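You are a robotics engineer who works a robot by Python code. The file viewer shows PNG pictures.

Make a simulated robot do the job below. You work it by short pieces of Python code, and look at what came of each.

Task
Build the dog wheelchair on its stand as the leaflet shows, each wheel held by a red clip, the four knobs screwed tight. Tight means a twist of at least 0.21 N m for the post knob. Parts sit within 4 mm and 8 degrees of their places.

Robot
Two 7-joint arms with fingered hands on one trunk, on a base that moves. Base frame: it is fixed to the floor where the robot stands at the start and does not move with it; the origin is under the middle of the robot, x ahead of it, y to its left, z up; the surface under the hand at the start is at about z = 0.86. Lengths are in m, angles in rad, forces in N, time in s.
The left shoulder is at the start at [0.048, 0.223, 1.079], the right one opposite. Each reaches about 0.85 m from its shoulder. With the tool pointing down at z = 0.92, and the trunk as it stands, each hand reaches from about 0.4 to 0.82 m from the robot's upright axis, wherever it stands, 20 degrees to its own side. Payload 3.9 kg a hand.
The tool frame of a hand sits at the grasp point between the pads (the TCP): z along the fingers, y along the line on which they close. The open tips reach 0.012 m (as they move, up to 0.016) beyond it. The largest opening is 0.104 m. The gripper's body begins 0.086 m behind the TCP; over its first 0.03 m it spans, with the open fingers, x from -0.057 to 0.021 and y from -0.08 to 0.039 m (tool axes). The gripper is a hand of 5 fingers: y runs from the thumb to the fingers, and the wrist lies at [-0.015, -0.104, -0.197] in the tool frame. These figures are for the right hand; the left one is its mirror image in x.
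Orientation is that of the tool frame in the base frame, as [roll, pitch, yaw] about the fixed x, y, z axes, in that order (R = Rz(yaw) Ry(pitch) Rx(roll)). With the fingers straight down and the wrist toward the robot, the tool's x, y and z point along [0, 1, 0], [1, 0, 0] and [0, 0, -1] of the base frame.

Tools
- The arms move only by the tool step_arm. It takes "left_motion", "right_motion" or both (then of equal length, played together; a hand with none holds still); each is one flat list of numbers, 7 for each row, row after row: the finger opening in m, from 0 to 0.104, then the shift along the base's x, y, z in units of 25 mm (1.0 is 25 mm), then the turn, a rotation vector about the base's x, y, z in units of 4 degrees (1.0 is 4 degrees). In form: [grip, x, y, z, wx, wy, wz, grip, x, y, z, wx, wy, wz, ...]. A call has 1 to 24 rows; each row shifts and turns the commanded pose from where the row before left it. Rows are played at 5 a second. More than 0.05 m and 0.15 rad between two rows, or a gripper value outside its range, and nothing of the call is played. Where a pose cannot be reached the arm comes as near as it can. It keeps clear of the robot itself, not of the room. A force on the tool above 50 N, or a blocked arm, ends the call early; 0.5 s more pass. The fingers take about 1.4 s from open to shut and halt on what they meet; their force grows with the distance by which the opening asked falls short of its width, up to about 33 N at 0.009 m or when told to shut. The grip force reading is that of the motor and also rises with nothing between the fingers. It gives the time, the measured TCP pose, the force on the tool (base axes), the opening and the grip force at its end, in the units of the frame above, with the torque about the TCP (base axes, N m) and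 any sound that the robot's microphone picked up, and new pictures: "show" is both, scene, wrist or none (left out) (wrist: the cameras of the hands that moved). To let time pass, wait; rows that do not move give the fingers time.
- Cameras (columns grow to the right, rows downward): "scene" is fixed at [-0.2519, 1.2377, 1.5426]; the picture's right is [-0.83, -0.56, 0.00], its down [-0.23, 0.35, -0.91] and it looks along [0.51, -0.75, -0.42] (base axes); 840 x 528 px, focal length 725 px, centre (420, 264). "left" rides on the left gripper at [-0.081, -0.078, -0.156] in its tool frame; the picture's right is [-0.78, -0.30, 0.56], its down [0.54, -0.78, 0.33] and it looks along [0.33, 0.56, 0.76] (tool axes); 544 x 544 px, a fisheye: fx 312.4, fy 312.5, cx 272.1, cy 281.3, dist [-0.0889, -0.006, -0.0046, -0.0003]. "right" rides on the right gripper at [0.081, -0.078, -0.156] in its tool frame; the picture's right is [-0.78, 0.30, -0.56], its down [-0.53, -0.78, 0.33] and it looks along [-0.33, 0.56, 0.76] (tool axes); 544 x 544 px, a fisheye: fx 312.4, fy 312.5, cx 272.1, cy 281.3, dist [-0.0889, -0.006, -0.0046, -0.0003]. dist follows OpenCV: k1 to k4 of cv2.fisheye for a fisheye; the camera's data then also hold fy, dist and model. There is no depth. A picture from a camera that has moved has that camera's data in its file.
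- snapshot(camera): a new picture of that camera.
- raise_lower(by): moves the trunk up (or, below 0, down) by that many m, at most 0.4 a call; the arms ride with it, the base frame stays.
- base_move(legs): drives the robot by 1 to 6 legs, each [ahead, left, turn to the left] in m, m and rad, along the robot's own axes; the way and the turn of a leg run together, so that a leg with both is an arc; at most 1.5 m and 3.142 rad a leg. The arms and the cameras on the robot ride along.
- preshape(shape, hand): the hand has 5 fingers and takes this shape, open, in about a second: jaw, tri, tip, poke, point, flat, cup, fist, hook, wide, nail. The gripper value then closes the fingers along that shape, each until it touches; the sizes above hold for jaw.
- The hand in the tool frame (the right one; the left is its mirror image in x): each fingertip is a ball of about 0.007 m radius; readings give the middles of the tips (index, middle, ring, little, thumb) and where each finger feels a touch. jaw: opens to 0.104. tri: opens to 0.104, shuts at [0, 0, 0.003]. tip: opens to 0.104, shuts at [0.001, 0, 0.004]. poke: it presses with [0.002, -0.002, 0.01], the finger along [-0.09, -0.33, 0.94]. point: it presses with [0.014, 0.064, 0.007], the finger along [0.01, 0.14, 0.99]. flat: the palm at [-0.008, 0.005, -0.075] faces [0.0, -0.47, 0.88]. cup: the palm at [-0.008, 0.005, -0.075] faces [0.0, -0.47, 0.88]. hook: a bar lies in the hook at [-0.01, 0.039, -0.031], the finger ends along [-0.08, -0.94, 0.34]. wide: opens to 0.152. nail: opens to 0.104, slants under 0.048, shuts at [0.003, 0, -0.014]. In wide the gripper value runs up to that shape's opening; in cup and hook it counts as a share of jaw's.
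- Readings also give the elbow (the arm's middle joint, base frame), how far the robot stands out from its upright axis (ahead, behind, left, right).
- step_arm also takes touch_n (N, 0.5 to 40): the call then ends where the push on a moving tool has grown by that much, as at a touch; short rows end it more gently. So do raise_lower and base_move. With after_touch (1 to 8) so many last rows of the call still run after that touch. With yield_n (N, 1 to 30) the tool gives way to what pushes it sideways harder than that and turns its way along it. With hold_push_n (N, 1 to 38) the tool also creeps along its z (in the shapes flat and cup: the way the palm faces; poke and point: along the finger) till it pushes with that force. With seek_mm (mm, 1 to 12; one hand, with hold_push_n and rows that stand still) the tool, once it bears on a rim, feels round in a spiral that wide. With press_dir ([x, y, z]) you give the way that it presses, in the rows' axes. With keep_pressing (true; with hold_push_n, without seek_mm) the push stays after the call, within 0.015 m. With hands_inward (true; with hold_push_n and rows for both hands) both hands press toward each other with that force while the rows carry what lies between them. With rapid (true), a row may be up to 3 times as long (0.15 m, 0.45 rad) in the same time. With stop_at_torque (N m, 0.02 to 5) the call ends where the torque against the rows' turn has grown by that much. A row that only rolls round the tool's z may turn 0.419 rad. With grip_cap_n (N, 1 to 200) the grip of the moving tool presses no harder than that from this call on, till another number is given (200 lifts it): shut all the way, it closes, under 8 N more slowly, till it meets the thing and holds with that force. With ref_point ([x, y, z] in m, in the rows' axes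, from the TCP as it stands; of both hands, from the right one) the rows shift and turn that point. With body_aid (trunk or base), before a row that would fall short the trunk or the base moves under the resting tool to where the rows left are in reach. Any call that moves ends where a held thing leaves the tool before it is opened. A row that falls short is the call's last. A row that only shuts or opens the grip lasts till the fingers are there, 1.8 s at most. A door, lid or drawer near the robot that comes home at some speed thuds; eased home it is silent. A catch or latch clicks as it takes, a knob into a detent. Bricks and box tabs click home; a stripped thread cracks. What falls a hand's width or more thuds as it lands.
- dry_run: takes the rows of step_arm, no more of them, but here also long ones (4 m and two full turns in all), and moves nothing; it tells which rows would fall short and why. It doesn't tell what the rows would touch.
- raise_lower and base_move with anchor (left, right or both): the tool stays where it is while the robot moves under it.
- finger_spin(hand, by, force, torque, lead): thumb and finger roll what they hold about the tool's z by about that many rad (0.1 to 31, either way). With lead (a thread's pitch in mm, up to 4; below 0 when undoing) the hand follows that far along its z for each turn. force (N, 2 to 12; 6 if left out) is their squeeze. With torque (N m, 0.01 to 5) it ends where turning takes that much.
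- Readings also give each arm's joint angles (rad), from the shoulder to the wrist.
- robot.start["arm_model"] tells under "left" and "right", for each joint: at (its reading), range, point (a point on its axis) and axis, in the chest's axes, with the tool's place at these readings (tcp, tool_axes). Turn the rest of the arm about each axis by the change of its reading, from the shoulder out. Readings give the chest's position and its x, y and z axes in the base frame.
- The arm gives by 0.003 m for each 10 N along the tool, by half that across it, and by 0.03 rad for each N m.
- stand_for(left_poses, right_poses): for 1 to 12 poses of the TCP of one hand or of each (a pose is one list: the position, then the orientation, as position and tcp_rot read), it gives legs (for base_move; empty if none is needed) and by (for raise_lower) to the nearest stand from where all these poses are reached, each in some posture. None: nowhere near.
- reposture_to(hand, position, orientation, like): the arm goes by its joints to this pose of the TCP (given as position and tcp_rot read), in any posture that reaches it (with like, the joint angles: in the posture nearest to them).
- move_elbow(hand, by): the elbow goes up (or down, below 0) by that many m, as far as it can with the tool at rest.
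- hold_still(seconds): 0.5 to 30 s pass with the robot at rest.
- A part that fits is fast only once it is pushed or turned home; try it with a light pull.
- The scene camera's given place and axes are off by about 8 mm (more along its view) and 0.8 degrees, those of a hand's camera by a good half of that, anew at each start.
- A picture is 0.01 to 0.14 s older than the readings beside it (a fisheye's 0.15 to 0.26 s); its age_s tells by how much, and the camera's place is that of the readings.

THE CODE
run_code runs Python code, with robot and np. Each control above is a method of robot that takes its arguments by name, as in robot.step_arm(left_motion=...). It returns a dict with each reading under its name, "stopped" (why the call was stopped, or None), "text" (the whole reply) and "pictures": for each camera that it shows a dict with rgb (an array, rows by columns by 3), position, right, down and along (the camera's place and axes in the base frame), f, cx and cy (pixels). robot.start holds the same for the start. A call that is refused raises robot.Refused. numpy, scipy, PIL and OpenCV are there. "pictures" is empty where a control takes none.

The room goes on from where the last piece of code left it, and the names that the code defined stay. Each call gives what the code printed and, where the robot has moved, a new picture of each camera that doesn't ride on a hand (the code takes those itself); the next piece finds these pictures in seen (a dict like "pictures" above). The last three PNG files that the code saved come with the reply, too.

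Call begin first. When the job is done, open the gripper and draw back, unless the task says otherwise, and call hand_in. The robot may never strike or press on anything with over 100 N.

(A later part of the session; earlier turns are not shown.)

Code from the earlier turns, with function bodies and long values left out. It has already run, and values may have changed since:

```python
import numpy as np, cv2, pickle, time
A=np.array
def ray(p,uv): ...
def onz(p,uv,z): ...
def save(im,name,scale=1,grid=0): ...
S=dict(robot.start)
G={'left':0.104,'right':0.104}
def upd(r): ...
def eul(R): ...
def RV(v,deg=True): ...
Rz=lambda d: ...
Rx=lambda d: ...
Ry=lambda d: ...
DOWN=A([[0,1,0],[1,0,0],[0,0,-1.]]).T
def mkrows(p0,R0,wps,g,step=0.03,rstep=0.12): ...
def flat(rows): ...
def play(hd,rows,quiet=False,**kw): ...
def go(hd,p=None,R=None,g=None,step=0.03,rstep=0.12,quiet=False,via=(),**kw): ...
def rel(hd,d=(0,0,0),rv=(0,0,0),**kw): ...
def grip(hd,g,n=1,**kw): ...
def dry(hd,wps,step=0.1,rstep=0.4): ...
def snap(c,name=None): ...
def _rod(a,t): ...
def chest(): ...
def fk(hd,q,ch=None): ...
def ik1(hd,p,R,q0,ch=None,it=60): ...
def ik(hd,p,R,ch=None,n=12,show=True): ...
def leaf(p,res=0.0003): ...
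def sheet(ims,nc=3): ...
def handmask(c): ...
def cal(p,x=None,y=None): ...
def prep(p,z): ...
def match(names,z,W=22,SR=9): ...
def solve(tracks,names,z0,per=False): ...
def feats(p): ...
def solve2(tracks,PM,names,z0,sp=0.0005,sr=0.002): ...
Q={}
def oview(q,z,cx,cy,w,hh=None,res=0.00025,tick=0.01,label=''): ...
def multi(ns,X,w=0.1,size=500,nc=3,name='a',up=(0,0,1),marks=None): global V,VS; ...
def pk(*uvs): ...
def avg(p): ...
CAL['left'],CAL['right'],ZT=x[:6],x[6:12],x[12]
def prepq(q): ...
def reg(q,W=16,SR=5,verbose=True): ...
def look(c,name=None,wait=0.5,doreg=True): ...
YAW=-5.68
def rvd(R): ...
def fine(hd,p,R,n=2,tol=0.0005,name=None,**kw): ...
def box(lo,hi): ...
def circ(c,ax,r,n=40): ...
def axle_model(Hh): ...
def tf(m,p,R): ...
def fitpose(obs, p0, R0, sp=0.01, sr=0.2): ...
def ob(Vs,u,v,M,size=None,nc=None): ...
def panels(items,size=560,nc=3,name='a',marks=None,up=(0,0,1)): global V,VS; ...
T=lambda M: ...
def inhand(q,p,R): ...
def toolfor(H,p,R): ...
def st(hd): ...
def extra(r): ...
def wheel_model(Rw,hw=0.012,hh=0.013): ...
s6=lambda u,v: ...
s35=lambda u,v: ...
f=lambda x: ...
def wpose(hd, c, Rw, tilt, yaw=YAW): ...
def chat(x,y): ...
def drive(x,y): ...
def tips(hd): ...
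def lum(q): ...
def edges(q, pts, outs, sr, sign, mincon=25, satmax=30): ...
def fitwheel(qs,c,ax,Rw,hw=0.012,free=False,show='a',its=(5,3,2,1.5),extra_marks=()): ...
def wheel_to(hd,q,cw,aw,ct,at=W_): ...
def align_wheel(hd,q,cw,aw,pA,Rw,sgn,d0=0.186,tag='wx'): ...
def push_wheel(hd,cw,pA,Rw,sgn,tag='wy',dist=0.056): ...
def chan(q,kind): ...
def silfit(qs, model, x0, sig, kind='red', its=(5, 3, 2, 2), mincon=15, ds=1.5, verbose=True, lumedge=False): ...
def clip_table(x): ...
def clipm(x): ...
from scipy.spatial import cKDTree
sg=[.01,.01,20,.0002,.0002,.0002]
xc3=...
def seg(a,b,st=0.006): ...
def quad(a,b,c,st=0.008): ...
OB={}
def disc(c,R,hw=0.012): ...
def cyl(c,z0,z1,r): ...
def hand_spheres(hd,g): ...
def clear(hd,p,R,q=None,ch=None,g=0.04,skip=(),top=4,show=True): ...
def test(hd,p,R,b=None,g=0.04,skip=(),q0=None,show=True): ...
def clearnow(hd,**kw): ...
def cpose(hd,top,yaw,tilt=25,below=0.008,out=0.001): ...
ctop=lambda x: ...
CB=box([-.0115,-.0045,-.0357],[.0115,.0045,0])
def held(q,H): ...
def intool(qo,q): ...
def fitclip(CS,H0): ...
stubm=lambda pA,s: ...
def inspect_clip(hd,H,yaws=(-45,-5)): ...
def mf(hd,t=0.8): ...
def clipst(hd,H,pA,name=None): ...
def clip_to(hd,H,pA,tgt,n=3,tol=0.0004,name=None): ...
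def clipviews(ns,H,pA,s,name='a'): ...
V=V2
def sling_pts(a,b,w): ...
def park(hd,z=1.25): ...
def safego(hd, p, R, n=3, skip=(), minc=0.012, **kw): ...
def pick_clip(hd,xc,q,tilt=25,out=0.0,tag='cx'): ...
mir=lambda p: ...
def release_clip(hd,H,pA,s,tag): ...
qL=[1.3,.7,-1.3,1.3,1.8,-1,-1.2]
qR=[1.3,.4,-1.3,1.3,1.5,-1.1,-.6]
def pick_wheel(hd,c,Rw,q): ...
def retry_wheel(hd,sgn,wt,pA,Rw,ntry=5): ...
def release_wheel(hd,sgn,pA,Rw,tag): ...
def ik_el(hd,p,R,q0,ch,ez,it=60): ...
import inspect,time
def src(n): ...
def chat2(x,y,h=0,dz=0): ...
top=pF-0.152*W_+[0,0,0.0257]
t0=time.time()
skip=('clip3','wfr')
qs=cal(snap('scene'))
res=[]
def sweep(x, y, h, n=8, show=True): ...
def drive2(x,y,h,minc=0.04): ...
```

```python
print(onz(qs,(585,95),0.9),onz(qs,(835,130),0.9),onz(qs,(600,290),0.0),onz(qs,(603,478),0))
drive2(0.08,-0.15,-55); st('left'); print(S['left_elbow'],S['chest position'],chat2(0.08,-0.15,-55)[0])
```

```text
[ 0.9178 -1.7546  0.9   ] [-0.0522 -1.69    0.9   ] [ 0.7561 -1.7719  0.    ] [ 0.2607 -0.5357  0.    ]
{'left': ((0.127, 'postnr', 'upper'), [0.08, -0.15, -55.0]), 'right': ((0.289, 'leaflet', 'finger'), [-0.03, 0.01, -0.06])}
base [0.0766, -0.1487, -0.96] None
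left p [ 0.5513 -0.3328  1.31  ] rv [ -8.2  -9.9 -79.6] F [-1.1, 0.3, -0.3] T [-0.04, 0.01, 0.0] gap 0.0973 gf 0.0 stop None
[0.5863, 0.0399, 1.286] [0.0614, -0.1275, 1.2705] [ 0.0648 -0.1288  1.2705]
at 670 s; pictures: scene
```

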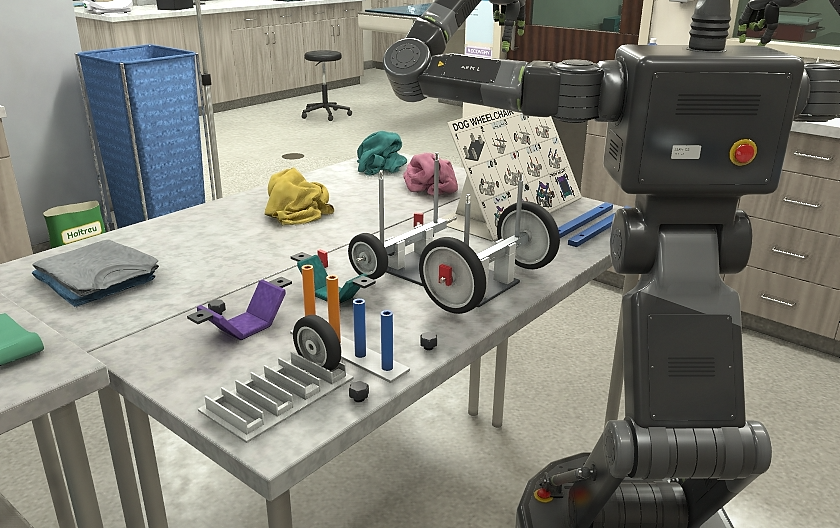

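```python
R3=Rz(-67.6)@Ry(4)@Rx(-18)@DOWN; p3=ctop(xc3)-[0,0,0.009]-0.003*R3[:,2]
grip('left',0.03,quiet=True)
print(dry('left',[(p3+[0.01,0.015,0.3],R3),(p3+[0.01,0.015,0.1],R3),(p3,R3)]))
safego('left',p3+[0.01,0.015,0.33],R3,n=3,minc=0.03)
safego('left',p3+[0.01,0.015,0.15],R3,n=3,minc=0.03)
q=look('left','k3a')
multi(['k3a'],ctop(xc3),w=0.35,size=800,nc=1,marks=clipm(xc3)+[OB['leaflet'][:60]])
```

```text
8 rows: every row is in reach
left fingertips at the last pose, as now bent (base frame): [[0.709, -0.181, 0.883], [0.723, -0.152, 0.93], [0.739, -0.143, 0.934], [0.75, -0.137, 0.937], [0.693, -0.141, 0.887]]
{'stopped': None, 'text': 'every row is in reach\nleft fingertips at the last pose, as now bent (base frame): [[0.709, -0.181, 0.883], [0.723, -0.152, 0.93], [0.739, -0.143, 0.934], [0.75, -0.137, 0.937], [0.693, -0.141, 0.887]]', 'every row is in reach': '', 'left fingertips at the last pose, as now bent (base frame)': [[0.709, -0.181, 0.883], [0.723, -0.152, 0.93], [0.739, -0.143, 0.934], [0.75, -0.137, 0.937], [0.693, -0.141, 0.887]], 'pictures': {}}
left p [ 0.7117 -0.1469  1.2188] rv [-13.6  14.  -66.5] F [0.5, -0.5, 0.0] T [0.0, 0.03, -0.05] gap 0.0301 gf 0.1 stop None
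   elbow [0.5436, 0.1472, 1.2823] [ 1.29  1.59 -0.85  1.44  1.96 -1.53 -0.18] [(0.113, 'leaflet', 'finger'), (0.127, 'postfl', 'upper'), (0.132, 'postnr', 'upper'), (0.141, 'postnl', 'upper')]
left p [ 0.7129 -0.1461  1.0381] rv [-13.7  13.9 -66.2] F [-0.4, -0.9, 0.4] T [-0.03, -0.02, 0.06] gap 0.0301 gf 0.2 stop None
   elbow [0.5262, 0.1689, 1.2854] [ 1.02  1.69 -1.23  1.53  2.19 -0.96 -0.48] [(0.085, 'leaflet', 'finger'), (0.111, 'postfr', 'hand'), (0.115, 'wfr', 'finger'), (0.12, 'postfl', 'fore')]
  reg 227 [ 0.1  0.8  0.9 -0.6 -1.7  0.7] res 0.14
at 682 s; pictures: scene, a.png
```

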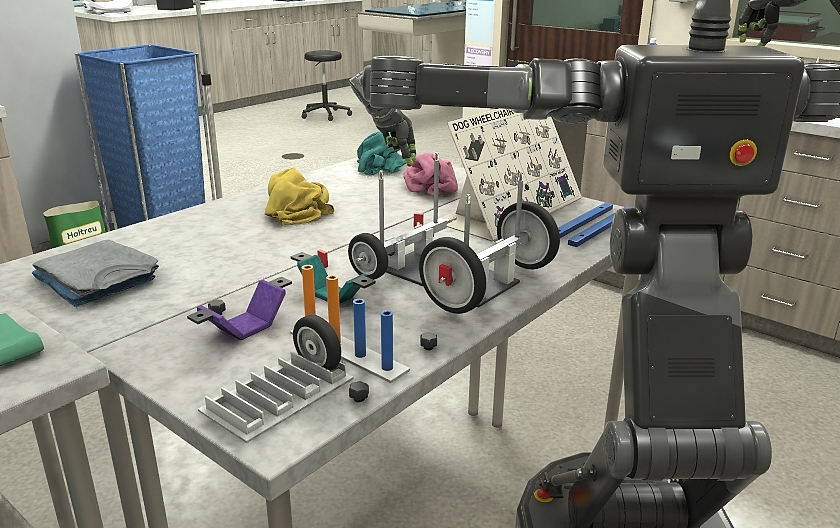

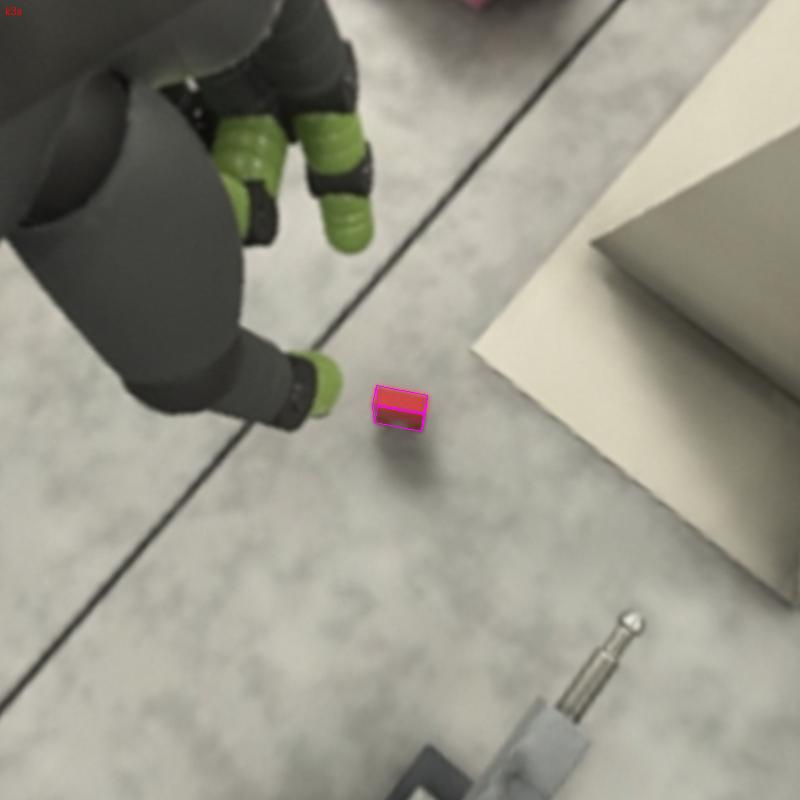

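```python
safego('left',p3+[0.0,0.0,0.07],R3,n=2,minc=0.025,skip=('clip3','wfr'),step=0.015)
look('left','k3b')
safego('left',p3+[0.0,0.0,0.03],R3,n=1,minc=0.025,skip=('clip3','wfr'),step=0.01)
q=look('left','k3c')
x=silfit([Q[n] for n in('k3a','k3b','k3c')],clip_table,xc3,sg); print(xc3)
multi(['k3a','k3b','k3c'],ctop(x)-[0,0,.01],w=0.08,size=500,nc=3,marks=clipm(x)); xc3n=x
```

```text
left p [ 0.7027 -0.1631  0.9571] rv [-13.5  14.6 -66.5] F [-0.4, -0.3, -0.3] T [0.0, -0.01, -0.02] gap 0.0301 gf 0.0 stop None
   elbow [0.5428, 0.1474, 1.268] [ 0.92  1.59 -1.33  1.5   2.24 -0.77 -0.58] [(0.065, 'postfr', 'cam'), (0.076, 'leaflet', 'cam'), (0.084, 'postfl', 'fore'), (0.085, 'table', 'finger')]
  reg 122 [ 0.7  0.3  0.6 -0.7 -0.6  1.3] res 0.15
left p [ 0.7    -0.1635  0.918 ] rv [-13.8  14.  -66. ] F [-0.9, 0.4, 0.2] T [0.0, 0.0, 0.03] gap 0.0301 gf 0.0 stop None
   elbow [0.5473, 0.1382, 1.2567] [ 0.86  1.55 -1.38  1.46  2.32 -0.67 -0.67] [(0.045, 'table', 'finger'), (0.046, 'postfr', 'cam'), (0.053, 'leaflet', 'finger'), (0.065, 'postfl', 'fore')]
  reg 65 [ 0.9  0.8  1.4  0.3 -0.3 -0.2] res 0.15
silfit [ 0.7014 -0.1623 21.981   0.0226  0.0089  0.0355] n [39, 39, 58] med 0.19
[ 0.701  -0.1622 22.4491  0.0229  0.0089  0.0355]
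at 686 s; pictures: scene, a.png
```

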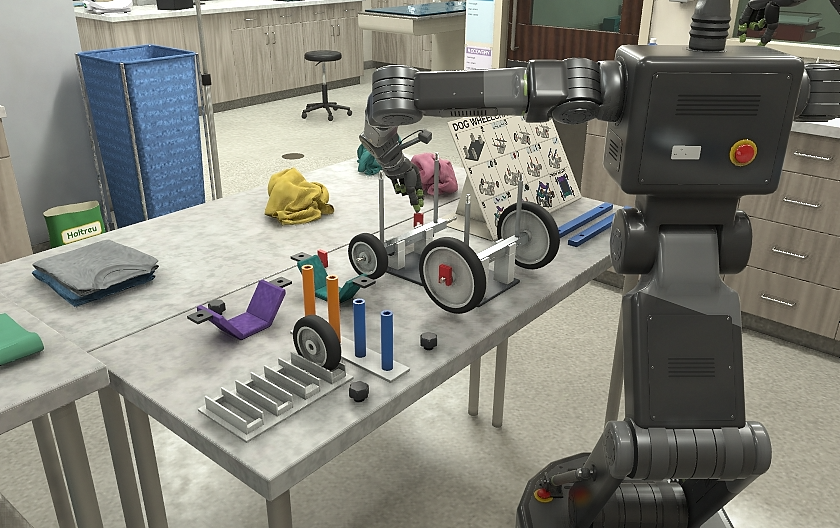

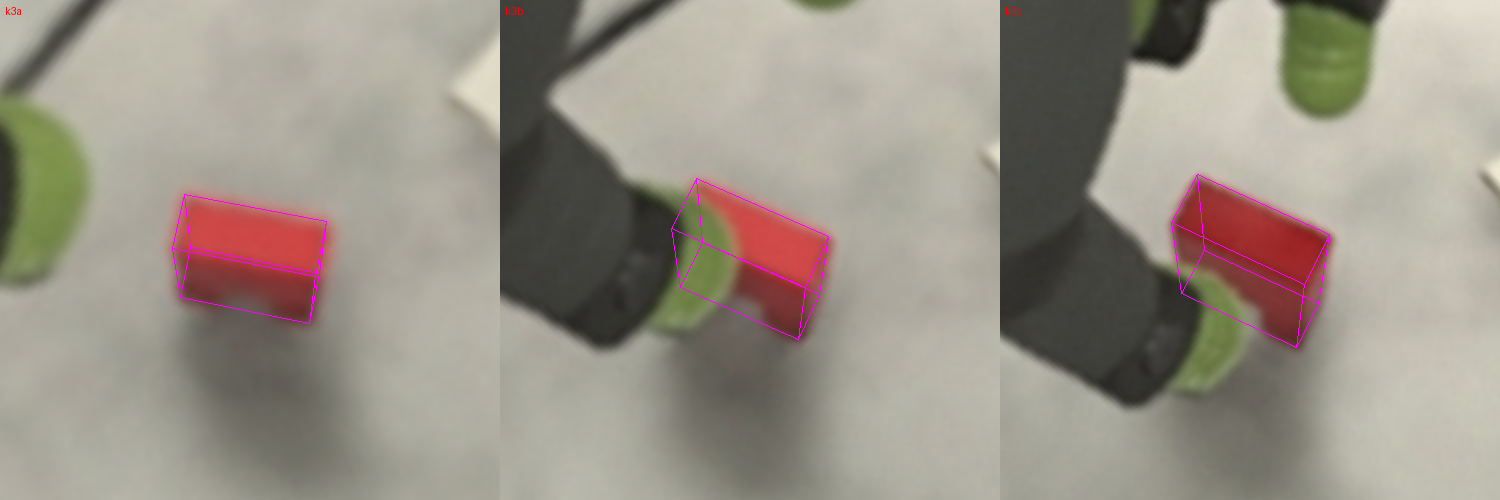

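```python
xc3=xc3n; R3=Rz(xc3[2]-90)@Ry(3)@Rx(-18)@DOWN; p3=ctop(xc3)-[0,0,0.009]-0.003*R3[:,2]
r=rel('left',p3-q['TP'],rvd(R3@q['TR'].T),step=0.005,touch_n=3,quiet=True); assert not r['stopped']
grip('left',0.018,quiet=True); tips('left')
q=fine('left',p3,R3,n=1,tol=0.0007,name='k3d')
grip('left',0.0,n=3,grip_cap_n=10); tips('left')
q=look('left','k3e')
rel('left',[0,0,0.03],step=0.006); tips('left')
q3=look('left','k3f'); H3=inhand(Q['k3d'],ctop(xc3),Rz(xc3[2])); ims=[]
for qq in(Q['k3d'],q,q3):
    multi([qq],held(qq,H3)[0]-[0,0,.01],w=0.08,size=500,nc=1,marks=tf(CB,*held(qq,H3))); ims+=V
save(sheet(ims,3),'a')
```

```text
tips [[-0.0016, 0.0107, 0.0036], [0.0089, -0.0045, -0.0474], [-0.0006, -0.0131, 0.002]] touch [[-0.0013, -0.0044, 0.0015]]
  reg 39 [0.6 0.1 0.5 0.4 0.  0.6] res 0.20
  err mm [-0.9 -0.3  0. ] deg [ 0.19 -0.    0.17]
  reg 38 [ 1.3  1.1  0.7  0.8 -0.5  0.8] res 0.19
  err mm [-0.  -0.2  0.4] deg [ 0.16 -0.04  0.25]
left p [ 0.7011 -0.1623  0.8873] rv [-14.2  13.3 -67.3] F [-0.3, -0.6, 0.1] T [0.01, 0.02, -0.01] gap 0.006 gf 10.4 stop None
   tips [[-0.0008, 0.0095, 0.0026], [0.0085, -0.0034, -0.0559], [-0.0002, -0.0119, 0.0028]] touch [[-0.0006, 0.0055, 0.0035], [-0.0002, -0.005, 0.0034]]
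  reg 38 [ 1.2  0.9  0.6  0.8 -0.5  0.8] res 0.19
left p [ 0.7013 -0.1626  0.9179] rv [-14.2  13.3 -67.3] F [-0.3, -0.6, 0.1] T [0.0, -0.01, 0.0] gap 0.006 gf 9.6 stop None
   tips [[-0.0008, 0.0095, 0.0026], [0.0067, -0.0019, -0.0588], [-0.0002, -0.0119, 0.0028]] touch [[-0.0009, 0.0051, 0.0035], [-0.0004, -0.0051, 0.003]]
  reg 62 [ 0.8  0.7  0.1  0.3 -0.6  1.9] res 0.14
at 695 s; pictures: scene, a.png
```

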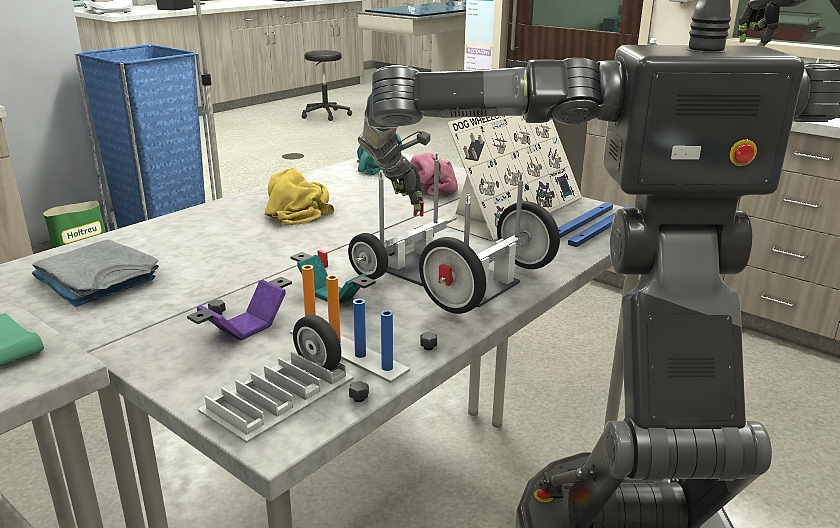

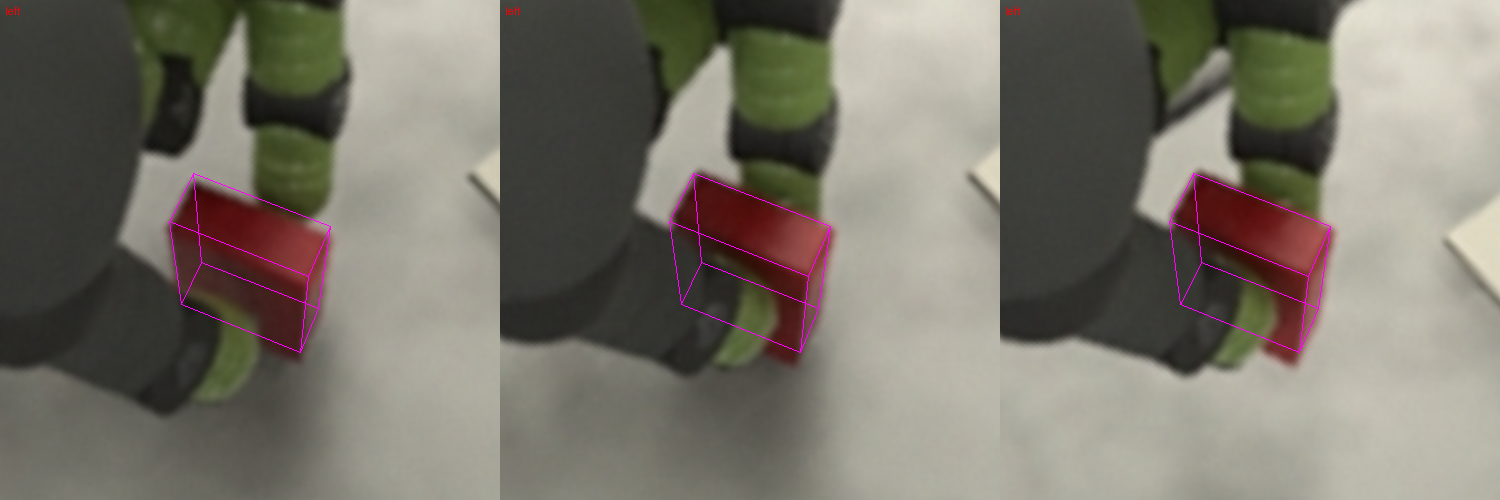

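```python
OB.pop('clip3',None)
safego('left',p3+[0.005,0.01,0.31],R3,n=3,minc=0.025,skip=('wfr',),step=0.02); tips('left')
res=[]
for tl in(15,20):
    R=Rz(YAW)@Rx(tl)@DOWN; p=top-[0,0,0.008]-0.003*R[:,2]
    for (bx,by,h) in [(x,y,h) for x in(-0.06,0.0,0.05) for y in(-0.4,-0.3,-0.2) for h in(-55,-25,0)]:
        if np.hypot(bx-0.26,by+0.54)<0.36: continue
        ch=chat2(bx,by,h,0.0)
        for ez in(1.17,1.22,1.26):
            q,err,mar,pts=ik_el('left',p,R,qL,ch,ez,it=30)
            if err>0.002: continue
            c=[x for x in clear('left',p,R,q,ch,0.022,skip=('wfr','axles'),show=False) if x[1]!='table' and x[2] in('fore','upper')]
            res.append((c[0][0] if c else 0.2,round(float(mar),2),tl,bx,by,h,pts[3].round(2).tolist(),q.round(2).tolist(),c[:2]))
res.sort(key=lambda r:-(min(r[0],0.05)+0.03*min(r[1],0.7)))
for r in res[:14]: print(r)
```

```text
left p [ 0.7078 -0.153   1.1979] rv [-13.9  13.4 -66.5] F [0.0, -0.4, -0.1] T [-0.01, 0.0, 0.0] gap 0.006 gf 10.2 stop None
   elbow [0.5338, 0.1612, 1.2896] [ 1.1   1.64 -0.78  1.49  2.02 -1.41 -0.2 ] [(0.096, 'leaflet', 'finger'), (0.134, 'postnr', 'upper'), (0.138, 'postfl', 'upper'), (0.142, 'postnl', 'upper')]
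   tips [[-0.0008, 0.0095, 0.0026], [0.0067, -0.0019, -0.0588], [0.0005, -0.0103, 0.0029]] touch [[-0.001, 0.005, 0.0044], [-0.0007, -0.0053, 0.0037]]
(0.055, 0.62, 15, 0.0, -0.2, -25, [0.4, 0.13, 1.22], [1.34, 0.91, -1.71, 1.82, 0.65, -1.39, 1.36], [(0.055, 'postnl', 'upper'), (0.055, 'postnr', 'fore')])
(0.047, 0.69, 15, 0.05, -0.2, 0, [0.37, 0.12, 1.22], [1.42, 0.37, -1.8, 1.61, 0.7, -1.32, 1.29], [(0.047, 'postnr', 'fore'), (0.055, 'postnl', 'upper')])
(0.052, 0.58, 15, -0.06, -0.3, -25, [0.32, 0.08, 1.26], [1.55, 1.08, -1.98, 1.67, 0.74, -1.06, 1.22], [(0.052, 'postnr', 'fore'), (0.115, 'postnl', 'upper')])
(0.057, 0.58, 15, -0.06, -0.2, -25, [0.36, 0.1, 1.26], [1.56, 0.82, -1.99, 1.58, 0.8, -1.16, 1.34], [(0.057, 'postnr', 'fore'), (0.1, 'postnl', 'upper')])
(0.068, 0.57, 15, 0.0, -0.2, -25, [0.41, 0.12, 1.26], [1.55, 0.88, -2.0, 1.82, 0.72, -1.29, 1.48], [(0.068, 'postnr', 'fore'), (0.096, 'postnl', 'upper')])
(0.062, 0.57, 15, 0.05, -0.2, 0, [0.38, 0.11, 1.26], [1.56, 0.33, -2.0, 1.61, 0.8, -1.22, 1.4], [(0.062, 'postnr', 'fore'), (0.096, 'postnl', 'upper')])
(0.053, 0.57, 20, -0.06, -0.3, -25, [0.33, 0.07, 1.26], [1.55, 1.03, -2.0, 1.67, 0.71, -1.14, 1.22], [(0.053, 'postnr', 'fore'), (0.117, 'postnl', 'upper')])
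(0.054, 0.56, 15, 0.0, -0.2, 0, [0.33, 0.09, 1.26], [1.56, 0.26, -2.01, 1.39, 0.88, -1.1, 1.28], [(0.054, 'postnr', 'fore'), (0.107, 'postnl', 'upper')])
(0.058, 0.56, 20, -0.06, -0.2, -25, [0.36, 0.08, 1.26], [1.56, 0.76, -2.01, 1.55, 0.79, -1.23, 1.32], [(0.058, 'postnr', 'fore'), (0.103, 'postnl', 'upper')])
(0.054, 0.55, 20, 0.0, -0.2, -25, [0.41, 0.12, 1.22], [1.36, 0.86, -1.74, 1.79, 0.64, -1.46, 1.34], [(0.054, 'postnr', 'fore'), (0.057, 'postnl', 'upper')])
(0.07, 0.55, 20, 0.0, -0.2, -25, [0.41, 0.1, 1.26], [1.56, 0.82, -2.01, 1.79, 0.73, -1.37, 1.46], [(0.07, 'postnr', 'fore'), (0.1, 'postnl', 'upper')])
(0.063, 0.55, 20, 0.05, -0.2, 0, [0.38, 0.09, 1.26], [1.56, 0.27, -2.01, 1.58, 0.8, -1.29, 1.38], [(0.063, 'postnr', 'fore'), (0.099, 'postnl', 'upper')])
(0.055, 0.54, 20, 0.0, -0.2, 0, [0.34, 0.07, 1.26], [1.56, 0.21, -2.03, 1.36, 0.87, -1.16, 1.26], [(0.055, 'postnr', 'fore'), (0.112, 'postnl', 'upper')])
(0.069, 0.53, 20, -0.06, -0.2, -55, [0.4, 0.1, 1.27], [0.94, 1.59, -1.44, 1.98, 0.63, -1.33, 1.44], [(0.069, 'postnr', 'fore'), (0.106, 'postnl', 'upper')])
at 699 s; pictures: scene
```

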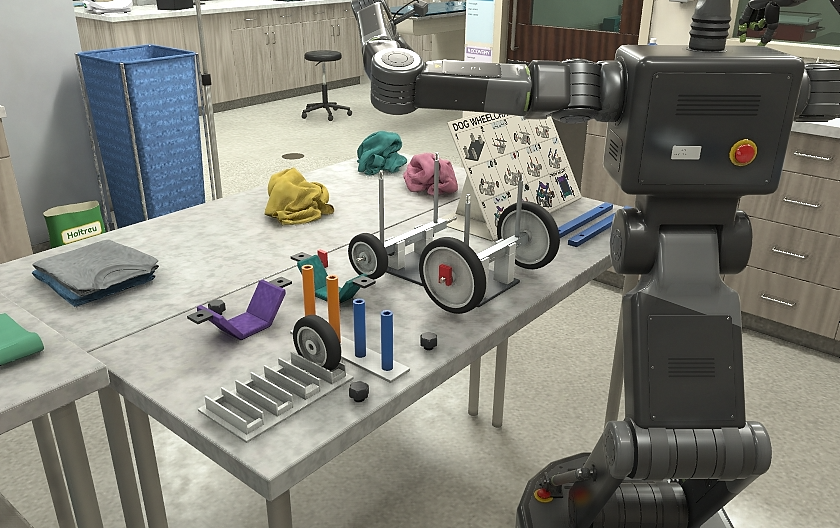

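```python
safego('left',A([0.62,-0.13,1.26]),Rz(-70)@Rx(-18)@DOWN,n=1,minc=0.03,skip=('wfr',))
def drive3(x,y,h,minc=0.04):
    # shift first, then turn
    b=S['robot x, y, heading']; h0=np.degrees(b[2]); drive2(x,y,h0,minc); drive2(x,y,h,minc)
drive3(-0.06,-0.3,-25); st('left'); tips('left')
xs3=A([0.42,-0.25,10,0.0229,0.0089,0.0355])
Rs=Rz(xs3[2]-90)@Rx(-18)@DOWN; ps=ctop(xs3)-[0,0,0.009]-0.003*Rs[:,2]
test('left',ps,Rs,None,0.02)
pc,Rc=cpose('left',ctop(xs3),xs3[2],-18); test('left',pc,Rc,None,0.035)
```

```text
left p [ 0.6174 -0.1285  1.2601] rv [-15.8  11.1 -69.7] F [-0.5, 0.3, 0.8] T [-0.01, 0.01, 0.01] gap 0.006 gf 10.0 stop None
   elbow [0.4825, 0.2074, 1.3114] [ 1.22  1.86 -0.75  1.79  2.19 -1.42 -0.07] [(0.142, 'postnr', 'upper'), (0.146, 'leaflet', 'finger'), (0.149, 'postnl', 'upper'), (0.173, 'postfr', 'finger')]
{'left': ((0.142, 'postnr', 'upper'), [0.08, -0.15, -55.0]), 'right': ((0.32, 'table', 'upper'), [-0.06, -0.3, -55.0])}
base [-0.0595, -0.3054, -0.96] None
{'left': ((0.16, 'postnl', 'upper'), [-0.06, -0.31, -50.72]), 'right': ((0.319, 'table', 'upper'), [-0.06, -0.31, -55.0])}
base [-0.0632, -0.2979, -0.441] None
left p [ 0.3969 -0.0122  1.261 ] rv [-17.4   6.7 -40.2] F [0.3, 1.1, 0.4] T [-0.02, 0.01, -0.01] gap 0.006 gf 10.2 stop None
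   tips [[-0.0008, 0.0095, 0.0026], [0.0067, -0.0019, -0.0588], [0.0005, -0.0103, 0.0029]] touch [[-0.0012, 0.0047, 0.0036], [-0.0003, -0.0057, 0.0023]]
left [ 0.4209 -0.2498  0.888 ] None q [ 0.82  1.03 -1.14  1.54  1.87 -0.94 -0.67] err 0.000 margin 0.97 elbow [0.28 0.09 1.15]
   clear [(-0.028, 'postnr', 'fore'), (0.017, 'table', 'finger'), (0.02, 'leaflet', 'finger'), (0.037, 'wnr', 'fore')]
left [ 0.42   -0.2499  0.889 ] None q [ 1.25  0.7  -1.8   1.89  0.67 -1.74  1.83] err 0.000 margin 0.27 elbow [ 0.35 -0.03  1.18]
   clear [(0.018, 'table', 'finger'), (0.019, 'postnr', 'upper'), (0.042, 'leaflet', 'finger'), (0.057, 'knob0', 'finger')]
at 705 s; pictures: scene
```

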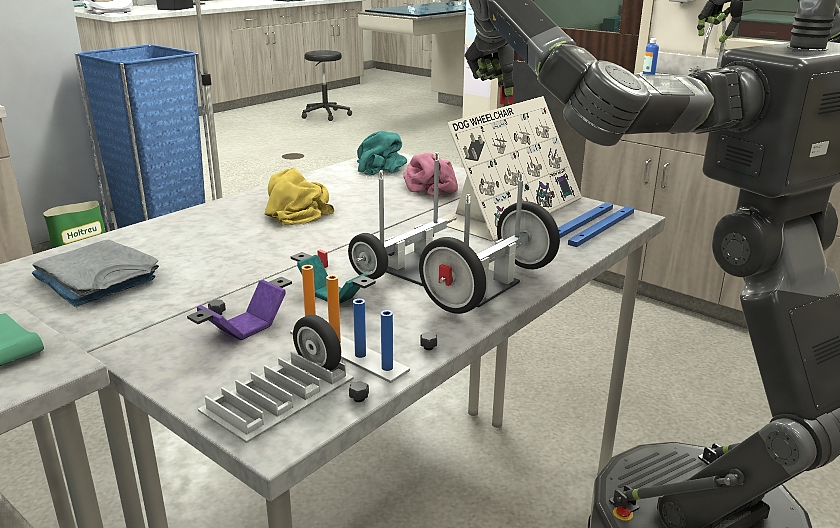

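```python
OB['railA']=np.vstack([seg([0.3914+d,-0.272,0.873],[0.361+d,-0.571,0.873]) for d in(-.012,0,.012)]); OB['railB']=np.vstack([seg([0.3327+d,-0.277,0.873],[0.302+d,-0.575,0.873]) for d in(-.012,0,.012)])
print(list(OB))
allp=cKDTree(np.vstack([v[:,:2] for v in OB.values()]))
_T={n:cKDTree(v) for n,v in OB.items()}
cands=[]
for x in np.arange(0.35,0.78,0.03):
  for y in np.arange(-0.45,0.36,0.03):
    if allp.query([x,y])[0]<0.03: continue
    if y<-0.17 and x>0.46: continue
    if 0.33<x<0.64 and -0.05<y<0.13: continue
    for th in(-90,-60,-30,0,30):
        tp=A([x,y,ZT+0.0355]); Rs=Rz(th)@Rx(-18)@DOWN; ps=tp-[0,0,0.009]-0.003*Rs[:,2]
        c1=[c for c in clear('left',ps,Rs,g=0.025,show=False) if c[1]!='table'][0]
        if c1[0]<0.025: continue
        for yw in(th-90,th+90):
            if not -120<=yw<=45: continue
            pc,Rc=cpose('left',tp,yw,-18); c2=[c for c in clear('left',pc,Rc,g=0.038,show=False) if c[1]!='table'][0]
            if c2[0]>0.025: cands.append((round(x,3),round(y,3),th,yw,c1[0],c2[0]))
print(len(cands)); print([tuple(float(a) for a in c) for c in cands if c[0]<0.6])
```

```text
['leaflet', 'postnl', 'postnr', 'postfl', 'postfr', 'axles', 'wnl', 'wnr', 'w4', 'tube0', 'tube1', 'tube2', 'tube3', 'teal', 'purple', 'knob0', 'knob1', 'knob2', 'knob3', 'clip2', 'cn', 'wfl', 'wfr', 'railA', 'railB']
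39
[]
at 705 s; pictures: none, as the robot has not moved
```

```python
print([tuple(float(a) for a in c) for c in cands][:40])
def search(hd,p,R,g,bases,ezs=(1.15,1.2,1.25),skip=(),n=5,dz=0,q0=None):
    res=[]
    for (bx,by,h) in bases:
        if np.hypot(bx-0.26,by+0.54)<0.36 or np.hypot(bx-0.385,by-0.675)<0.36: continue
        ch=chat2(bx,by,h,dz)
        for ez in ezs:
            q,err,mar,pts=ik_el(hd,p,R,q0 if q0 is not None else (qL if hd=='left' else qR),ch,ez,it=30)
            if err>0.002: continue
            c=[x for x in clear(hd,p,R,q,ch,g,skip=skip,show=False) if x[2] in('fore','upper')]
            res.append((c[0][0] if c else 0.2,round(float(mar),2),bx,by,h,pts[3].round(2).tolist(),q.round(2).tolist(),c[:2]))
    res.sort(key=lambda r:-(min(r[0],0.06)+0.04*min(r[1],0.7)))
    print('hand',clear(hd,p,R,None,None,g,skip=skip,show=False)[:4])
    for r in res[:n]: print('  ',r)
    return res
B=[(x,y,h) for x in(-0.15,-0.06) for y in(-0.6,-0.45,-0.3) for h in(-25,0,20)]
for (x,y,th) in[(0.405,-0.245,-70),(0.405,-0.245,-55)]:
    tp=A([x,y,ZT+0.0355]); Rs=Rz(th)@Rx(-18)@DOWN; ps=tp-[0,0,0.009]-0.003*Rs[:,2]
    search('left',ps,Rs,0.025,B,n=4)
    pc,Rc=cpose('left',tp,th+90,-18); search('left',pc,Rc,0.038,B,n=4)
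```

```text
[(0.74, -0.15, -30.0, -120.0, 0.045, 0.049), (0.74, -0.12, -30.0, -120.0, 0.045, 0.065), (0.74, -0.09, -30.0, -120.0, 0.034, 0.06), (0.74, -0.06, -30.0, -120.0, 0.035, 0.041), (0.74, -0.06, 0.0, -90.0, 0.03, 0.055), (0.74, -0.03, -60.0, 30.0, 0.08, 0.035), (0.74, -0.03, -30.0, -120.0, 0.028, 0.032), (0.74, -0.0, -60.0, 30.0, 0.058, 0.032), (0.74, 0.03, -60.0, 30.0, 0.042, 0.026), (0.74, 0.03, -30.0, -120.0, 0.028, 0.041), (0.74, 0.06, -90.0, 0.0, 0.046, 0.028), (0.74, 0.06, -60.0, 30.0, 0.036, 0.03), (0.74, 0.06, -30.0, -120.0, 0.03, 0.042), (0.77, -0.15, -30.0, -120.0, 0.06, 0.07), (0.77, -0.12, -30.0, -120.0, 0.071, 0.089), (0.77, -0.09, -30.0, -120.0, 0.064, 0.083), (0.77, -0.09, 0.0, -90.0, 0.031, 0.043), (0.77, -0.06, -90.0, 0.0, 0.132, 0.031), (0.77, -0.06, -60.0, 30.0, 0.099, 0.028), (0.77, -0.06, -30.0, -120.0, 0.065, 0.068), (0.77, -0.06, 0.0, -90.0, 0.05, 0.066), (0.77, -0.03, -60.0, 30.0, 0.1, 0.049), (0.77, -0.03, -30.0, -120.0, 0.057, 0.062), (0.77, -0.03, 0.0, -90.0, 0.034, 0.038), (0.77, -0.0, -60.0, 30.0, 0.082, 0.06), (0.77, -0.0, -30.0, -120.0, 0.053, 0.06), (0.77, -0.0, 30.0, -60.0, 0.032, 0.029), (0.77, 0.03, -90.0, 0.0, 0.081, 0.03), (0.77, 0.03, -60.0, 30.0, 0.07, 0.056), (0.77, 0.03, -30.0, -120.0, 0.057, 0.058), (0.77, 0.06, -90.0, 0.0, 0.056, 0.048), (0.77, 0.06, -60.0, 30.0, 0.048, 0.059), (0.77, 0.06, -30.0, -120.0, 0.049, 0.051), (0.77, 0.09, -90.0, 0.0, 0.032, 0.036), (0.77, 0.09, -30.0, -120.0, 0.027, 0.033), (0.77, 0.33, -90.0, 0.0, 0.046, 0.03), (0.77, 0.33, -30.0, -120.0, 0.027, 0.033), (0.77, 0.36, -60.0, 30.0, 0.033, 0.045), (0.77, 0.36, -30.0, -120.0, 0.031, 0.032)]
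hand [(0.007, 'railA', 'finger'), (0.016, 'table', 'finger'), (0.022, 'wnr', 'wrist'), (0.03, 'knob0', 'finger')]
   (0.041, 0.53, -0.15, -0.6, -25, [0.15, -0.17, 1.15], [0.49, 1.15, -0.51, 0.79, 2.0, -1.47, -1.35], [(0.041, 'postnr', 'fore')])
   (0.041, 0.37, -0.15, -0.6, -25, [0.17, -0.17, 1.2], [0.92, 1.26, -1.4, 0.79, 2.5, -1.31, -1.48], [(0.041, 'postnr', 'fore')])
   (0.03, 0.42, -0.15, -0.45, 0, [0.15, -0.13, 1.15], [1.15, 0.37, -1.15, 0.45, 1.89, -1.39, -1.23], [(0.03, 'postnr', 'fore')])
   (0.044, 0.06, -0.15, -0.6, -25, [0.19, -0.18, 1.23], [1.27, 1.24, -2.02, 0.79, 2.81, -1.26, -1.59], [(0.044, 'postnr', 'fore')])
hand [(0.014, 'railA', 'finger'), (0.017, 'table', 'finger'), (0.033, 'railB', 'finger'), (0.054, 'knob0', 'finger')]
   (0.313, 0.71, -0.15, -0.6, -25, [0.13, -0.13, 1.21], [0.41, 1.39, -0.89, 1.81, 0.53, -1.27, 1.36], [(0.313, 'postnl', 'upper'), (0.351, 'wnl', 'upper')])
   (0.313, 0.71, -0.15, -0.6, -25, [0.13, -0.13, 1.21], [0.45, 1.39, -0.93, 1.81, 0.53, -1.27, 1.37], [(0.313, 'postnl', 'upper'), (0.352, 'wnl', 'upper')])
   (0.317, 0.71, -0.15, -0.6, -25, [0.15, -0.14, 1.24], [1.23, 1.42, -1.81, 1.81, 0.59, -1.2, 1.49], [(0.317, 'postnl', 'upper'), (0.572, 'tube3', 'upper')])
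   (0.587, 0.71, -0.15, -0.6, 0, [0.08, -0.16, 1.15], [1.05, 0.78, -1.36, 1.43, 0.5, -1.29, 1.07], [(0.587, 'tube3', 'upper'), (0.68, 'knob2', 'upper')])
hand [(0.007, 'wnr', 'wrist'), (0.011, 'railA', 'finger'), (0.016, 'table', 'finger'), (0.026, 'postnr', 'wrist')]
   (0.2, 0.64, -0.15, -0.6, -25, [0.12, -0.14, 1.18], [0.26, 1.28, -0.51, 1.0, 2.22, -1.17, -1.15], [])
   (0.2, 0.43, -0.15, -0.6, -25, [0.13, -0.14, 1.2], [0.5, 1.35, -0.93, 1.0, 2.43, -1.1, -1.23], [])
   (0.2, 0.1, -0.15, -0.6, -25, [0.15, -0.15, 1.23], [1.19, 1.38, -1.87, 1.0, 2.76, -1.02, -1.37], [])
   (0.017, 0.79, -0.15, -0.45, 0, [0.12, -0.07, 1.15], [1.12, 0.57, -1.31, 0.83, 2.01, -1.09, -0.88], [(0.017, 'postnr', 'fore'), (0.196, 'postnl', 'fore')])
hand [(0.011, 'railA', 'finger'), (0.017, 'table', 'finger'), (0.034, 'railB', 'finger'), (0.052, 'knob0', 'finger')]
   (0.2, 0.67, -0.15, -0.6, 0, [0.12, -0.18, 1.2], [1.32, 0.69, -1.77, 1.32, 0.74, -1.34, 1.42], [])
   (0.318, 0.64, -0.15, -0.6, -25, [0.17, -0.16, 1.24], [1.35, 1.33, -1.92, 1.73, 0.73, -1.34, 1.67], [(0.318, 'postnl', 'upper'), (0.581, 'tube3', 'upper')])
   (0.309, 0.56, -0.15, -0.6, -25, [0.15, -0.15, 1.2], [0.69, 1.33, -1.14, 1.73, 0.62, -1.45, 1.53], [(0.309, 'postnl', 'upper'), (0.351, 'wnl', 'upper')])
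   (0.599, 0.56, -0.15, -0.6, 0, [0.1, -0.18, 1.15], [1.09, 0.69, -1.38, 1.32, 0.53, -1.45, 1.26], [(0.599, 'tube3', 'upper')])
at 705 s; pictures: none, as the robot has not moved
```

```python
rs=[]
for x in np.arange(0.40,0.46,0.01):
  for y in np.arange(-0.24,-0.17,0.01):
    for th in(-100,-90,-80,-70,-60):
        tp=A([x,y,ZT+0.0355]); Rs=Rz(th)@Rx(-18)@DOWN; ps=tp-[0,0,0.009]-0.003*Rs[:,2]
        c1=[c for c in clear('left',ps,Rs,g=0.025,show=False) if c[1]!='table'][:2]
        pc,Rc=cpose('left',tp,th+90,-18); c2=[c for c in clear('left',pc,Rc,g=0.038,show=False) if c[1]!='table'][:1]
        rs.append((min(c1[0][0],c2[0][0]),round(float(x),2),round(float(y),2),th,c1,c2))
rs.sort(reverse=True)
for r in rs[:8]: print(r)
B=[(x,y,h) for x in(-0.15,-0.09,-0.02) for y in(-0.7,-0.6,-0.5,-0.4) for h in(-45,-25,0)]
_,x,y,th=rs[0][:4]
tp=A([x,y,ZT+0.0355]); Rs=Rz(th)@Rx(-18)@DOWN; ps=tp-[0,0,0.009]-0.003*Rs[:,2]
search('left',ps,Rs,0.025,B,n=6);
```

```text
(0.024, 0.42, -0.22, -90, [(0.024, 'leaflet', 'finger'), (0.028, 'railA', 'finger')], [(0.025, 'knob0', 'finger')])
(0.023, 0.42, -0.22, -80, [(0.023, 'leaflet', 'finger'), (0.027, 'knob0', 'finger')], [(0.029, 'knob0', 'finger')])
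(0.022, 0.42, -0.23, -70, [(0.022, 'leaflet', 'finger'), (0.025, 'railA', 'finger')], [(0.025, 'railA', 'finger')])
(0.021, 0.42, -0.21, -80, [(0.024, 'knob0', 'finger'), (0.025, 'leaflet', 'finger')], [(0.021, 'knob0', 'finger')])
(0.021, 0.42, -0.22, -100, [(0.027, 'railA', 'finger'), (0.029, 'leaflet', 'finger')], [(0.021, 'knob0', 'finger')])
(0.021, 0.42, -0.23, -80, [(0.021, 'leaflet', 'finger'), (0.023, 'railA', 'finger')], [(0.029, 'railA', 'finger')])
(0.021, 0.41, -0.22, -90, [(0.021, 'knob0', 'finger'), (0.025, 'railA', 'finger')], [(0.021, 'knob0', 'finger')])
(0.02, 0.43, -0.22, -100, [(0.02, 'leaflet', 'finger'), (0.032, 'railA', 'finger')], [(0.027, 'knob0', 'finger')])
hand [(0.016, 'table', 'finger'), (0.024, 'leaflet', 'finger'), (0.028, 'railA', 'finger'), (0.03, 'knob0', 'finger')]
   (0.048, 0.05, -0.15, -0.5, -45, [0.26, -0.13, 1.25], [0.74, 1.57, -1.59, 1.01, 2.81, -1.26, -1.79], [(0.048, 'postnr', 'fore'), (0.211, 'postnl', 'fore')])
   (0.048, 0.05, -0.15, -0.5, -45, [0.26, -0.13, 1.25], [0.77, 1.57, -1.62, 1.01, 2.81, -1.26, -1.79], [(0.048, 'postnr', 'fore'), (0.211, 'postnl', 'fore')])
   (0.048, 0.05, -0.15, -0.5, -45, [0.26, -0.13, 1.25], [0.85, 1.57, -1.7, 1.01, 2.81, -1.26, -1.79], [(0.048, 'postnr', 'fore'), (0.211, 'postnl', 'fore')])
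   (0.035, 0.34, -0.15, -0.5, -25, [0.22, -0.13, 1.2], [1.2, 1.04, -1.76, 0.68, 2.52, -1.44, -1.64], [(0.035, 'postnr', 'fore'), (0.207, 'postnl', 'fore')])
   (0.043, 0.05, -0.15, -0.5, -25, [0.23, -0.14, 1.22], [1.36, 1.0, -2.17, 0.68, 2.81, -1.39, -1.73], [(0.043, 'postnr', 'fore'), (0.212, 'postnl', 'fore')])
   (0.028, 0.4, -0.15, -0.5, -25, [0.2, -0.13, 1.15], [0.84, 0.98, -0.85, 0.68, 1.93, -1.61, -1.51], [(0.028, 'postnr', 'fore'), (0.037, 'wnr', 'fore')])
at 705 s; pictures: none, as the robot has not moved
```

```python
B=[(x,y,h) for x in(-0.12,-0.06,0.0) for y in(-0.55,-0.45,-0.3,-0.15) for h in(-70,-45,-25)]
for th in(-80,-70):
    tp=A([0.42,-0.225,ZT+0.0355]); Rs=Rz(th)@Rx(-18)@DOWN; ps=tp-[0,0,0.009]-0.003*Rs[:,2]
    search('left',ps,Rs,0.025,B,ezs=(1.22,1.27,1.31),n=6);
    search('left',ps,Rs,0.025,[(-0.063,-0.298,-25)],ezs=(1.22,1.27,1.31),n=3);
```

```text
hand [(0.016, 'table', 'finger'), (0.023, 'leaflet', 'finger'), (0.026, 'railA', 'finger'), (0.029, 'knob0', 'finger')]
   (0.052, 0.56, 0.0, -0.15, -45, [0.45, 0.15, 1.22], [1.11, 1.3, -1.72, 1.95, 1.6, -0.41, -0.06], [(0.052, 'postnr', 'fore'), (0.069, 'postnl', 'upper')])
   (0.057, 0.35, 0.0, -0.15, -70, [0.5, 0.07, 1.31], [0.76, 1.83, -1.76, 2.17, 1.16, 0.04, 0.4], [(0.057, 'postfr', 'fore'), (0.149, 'postfl', 'fore')])
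   (0.057, 0.35, 0.0, -0.15, -70, [0.5, 0.07, 1.31], [0.75, 1.83, -1.76, 2.17, 1.16, 0.04, 0.39], [(0.057, 'postfr', 'fore'), (0.149, 'postfl', 'fore')])
   (0.057, 0.35, 0.0, -0.15, -70, [0.5, 0.07, 1.31], [0.75, 1.83, -1.75, 2.17, 1.19, 0.04, 0.37], [(0.057, 'postfr', 'fore'), (0.15, 'postfl', 'fore')])
   (0.06, 0.16, 0.0, -0.15, -45, [0.47, 0.12, 1.27], [1.67, 1.2, -2.41, 1.95, 1.83, -0.2, -0.16], [(0.06, 'postnr', 'fore'), (0.113, 'postnl', 'fore')])
   (0.036, 0.77, -0.06, -0.15, -45, [0.4, 0.14, 1.22], [1.15, 1.27, -1.71, 1.75, 1.97, -0.5, -0.43], [(0.036, 'postnr', 'fore'), (0.054, 'postnl', 'upper')])
hand [(0.016, 'table', 'finger'), (0.023, 'leaflet', 'finger'), (0.026, 'railA', 'finger'), (0.029, 'knob0', 'finger')]
   (0.023, 0.17, -0.063, -0.298, -25, [0.33, 0.06, 1.27], [1.64, 1.0, -2.35, 1.54, 2.69, -0.6, -1.17], [(0.023, 'postnr', 'fore'), (0.117, 'postnl', 'fore')])
   (0.027, 0.05, -0.063, -0.298, -25, [0.33, 0.05, 1.28], [1.7, 0.96, -2.46, 1.54, 2.81, -0.58, -1.26], [(0.027, 'postnr', 'fore'), (0.127, 'postnl', 'fore')])
   (0.004, 0.59, -0.063, -0.298, -25, [0.3, 0.09, 1.22], [1.3, 1.1, -1.83, 1.54, 2.27, -0.74, -0.9], [(0.004, 'postnr', 'fore'), (0.082, 'postnl', 'fore')])
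hand [(0.016, 'table', 'finger'), (0.022, 'wnr', 'hand'), (0.023, 'leaflet', 'finger'), (0.026, 'knob0', 'finger')]
   (0.043, 0.47, -0.06, -0.15, -70, [0.44, 0.07, 1.32], [0.72, 1.84, -1.71, 2.05, 0.99, 0.09, 0.72], [(0.043, 'postnr', 'fore'), (0.141, 'postnl', 'fore')])
   (0.043, 0.47, -0.06, -0.15, -70, [0.44, 0.07, 1.32], [0.71, 1.84, -1.7, 2.05, 1.01, 0.09, 0.7], [(0.043, 'postnr', 'fore'), (0.141, 'postnl', 'fore')])
   (0.043, 0.47, -0.06, -0.15, -70, [0.44, 0.07, 1.32], [0.72, 1.84, -1.71, 2.05, 1.0, 0.09, 0.72], [(0.043, 'postnr', 'fore'), (0.141, 'postnl', 'fore')])
   (0.046, 0.28, 0.0, -0.15, -70, [0.48, 0.11, 1.29], [1.25, 1.9, -2.19, 2.23, 0.25, -0.14, 1.33], [(0.046, 'postnr', 'fore'), (0.123, 'postnl', 'fore')])
   (0.035, 0.48, 0.0, -0.15, -45, [0.45, 0.16, 1.22], [1.06, 1.33, -1.7, 2.03, 1.17, -0.37, 0.47], [(0.035, 'postnr', 'fore'), (0.061, 'postnl', 'fore')])
   (0.043, 0.25, 0.0, -0.15, -70, [0.47, 0.13, 1.27], [1.44, 1.96, -2.31, 2.23, 0.71, -0.18, 0.82], [(0.043, 'postnr', 'fore'), (0.106, 'postnl', 'fore')])
hand [(0.016, 'table', 'finger'), (0.022, 'wnr', 'hand'), (0.023, 'leaflet', 'finger'), (0.026, 'knob0', 'finger')]
   (-0.007, 0.71, -0.063, -0.298, -25, [0.29, 0.11, 1.22], [1.26, 1.16, -1.8, 1.63, 2.15, -0.6, -0.68], [(-0.007, 'postnr', 'fore'), (0.077, 'postnl', 'fore')])
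   (0.009, 0.22, -0.063, -0.298, -25, [0.31, 0.08, 1.27], [1.64, 1.06, -2.35, 1.63, 2.59, -0.46, -0.98], [(0.009, 'postnr', 'fore'), (0.108, 'postnl', 'fore')])
   (0.012, 0.13, -0.063, -0.298, -25, [0.32, 0.07, 1.28], [1.7, 1.03, -2.44, 1.63, 2.71, -0.43, -1.07], [(0.012, 'postnr', 'fore'), (0.115, 'postnl', 'fore')])
at 705 s; pictures: none, as the robot has not moved
```

```python
cs=[onz(qs,A(uv)/1.5,ZT+0.004) for uv in[(298,615),(371,659),(529,568),(614,553),(576,571),(160,553),(408,718),(130,527)]]
print(np.round(cs,3))
a,b,c=cs[1],cs[0],cs[2]
OB['rack']=quad(a+[0,0,0.02],b+[0,0,0.02],c+[0,0,0.02],0.01)
allp=cKDTree(np.vstack([v[:,:2] for v in OB.values()]))
rs=[]
for x in np.arange(0.38,0.70,0.03):
  for y in np.arange(0.27,0.76,0.03):
    if allp.query([x,y])[0]<0.03: continue
    for th in(-90,-60,-30,0,30,45):
        tp=A([x,y,ZT+0.0355]); Rs=Rz(th)@Rx(-18)@DOWN; ps=tp-[0,0,0.009]-0.003*Rs[:,2]
        c1=[c for c in clear('left',ps,Rs,g=0.025,show=False) if c[1]!='table'][:1]
        if c1[0][0]<0.02: continue
        for yw in(th-90,th+90):
            if not -100<=yw<=35: continue
            pc,Rc=cpose('left',tp,yw,-18); c2=[c for c in clear('left',pc,Rc,g=0.038,show=False) if c[1]!='table'][:1]
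            rs.append((min(c1[0][0],c2[0][0]),round(float(x),2),round(float(y),2),th,yw,c1,c2))
rs.sort(reverse=True)
for r in rs[:25]: print(r)
```

```text
[[0.541 0.674 0.862]
 [0.426 0.682 0.862]
 [0.4   0.472 0.862]
 [0.34  0.394 0.862]
 [0.353 0.447 0.862]
 [0.76  0.683 0.862]
 [0.337 0.722 0.862]
 [0.838 0.669 0.862]]
(0.124, 0.68, 0.75, 0, -90, [(0.128, 'rack', 'finger')], [(0.124, 'rack', 'finger')])
(0.113, 0.68, 0.75, 30, -60, [(0.113, 'rack', 'hand')], [(0.134, 'rack', 'cam')])
(0.113, 0.68, 0.72, 0, -90, [(0.113, 'rack', 'finger')], [(0.115, 'purple', 'finger')])
(0.109, 0.68, 0.75, 45, -45, [(0.109, 'rack', 'hand')], [(0.118, 'rack', 'cam')])
(0.108, 0.68, 0.75, -90, 0, [(0.141, 'rack', 'finger')], [(0.108, 'rack', 'hand')])
(0.1, 0.68, 0.72, 30, -60, [(0.1, 'rack', 'hand')], [(0.113, 'purple', 'finger')])
(0.098, 0.68, 0.72, 45, -45, [(0.098, 'rack', 'hand')], [(0.11, 'rack', 'hand')])
(0.098, 0.68, 0.72, -90, 0, [(0.12, 'purple', 'finger')], [(0.098, 'rack', 'hand')])
(0.098, 0.65, 0.75, 0, -90, [(0.106, 'rack', 'finger')], [(0.098, 'rack', 'finger')])
(0.094, 0.65, 0.75, 30, -60, [(0.094, 'rack', 'hand')], [(0.115, 'rack', 'finger')])
(0.09, 0.68, 0.69, -90, 0, [(0.09, 'purple', 'finger')], [(0.09, 'purple', 'cam')])
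(0.089, 0.65, 0.75, 45, -45, [(0.089, 'rack', 'hand')], [(0.109, 'rack', 'hand')])
(0.088, 0.65, 0.72, 0, -90, [(0.088, 'rack', 'finger')], [(0.091, 'rack', 'finger')])
(0.087, 0.65, 0.75, -90, 0, [(0.113, 'rack', 'finger')], [(0.087, 'rack', 'hand')])
(0.086, 0.68, 0.69, 45, -45, [(0.094, 'rack', 'hand')], [(0.086, 'purple', 'finger')])
(0.085, 0.68, 0.69, 0, -90, [(0.101, 'rack', 'hand')], [(0.085, 'purple', 'finger')])
(0.083, 0.68, 0.69, 30, -60, [(0.093, 'rack', 'hand')], [(0.083, 'purple', 'finger')])
(0.083, 0.65, 0.75, -60, 30, [(0.123, 'rack', 'finger')], [(0.083, 'purple', 'cam')])
(0.079, 0.68, 0.75, -60, 30, [(0.151, 'rack', 'finger')], [(0.079, 'purple', 'cam')])
(0.078, 0.65, 0.72, 30, -60, [(0.078, 'rack', 'hand')], [(0.099, 'rack', 'hand')])
(0.077, 0.65, 0.72, -60, 30, [(0.109, 'rack', 'finger')], [(0.077, 'purple', 'cam')])
(0.076, 0.62, 0.75, 30, -60, [(0.076, 'rack', 'finger')], [(0.089, 'rack', 'finger')])
(0.075, 0.65, 0.72, 45, -45, [(0.075, 'rack', 'hand')], [(0.089, 'rack', 'hand')])
(0.075, 0.65, 0.72, -90, 0, [(0.103, 'rack', 'finger')], [(0.075, 'rack', 'hand')])
(0.075, 0.65, 0.69, 0, -90, [(0.075, 'rack', 'finger')], [(0.092, 'purple', 'finger')])
at 705 s; pictures: none, as the robot has not moved
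```

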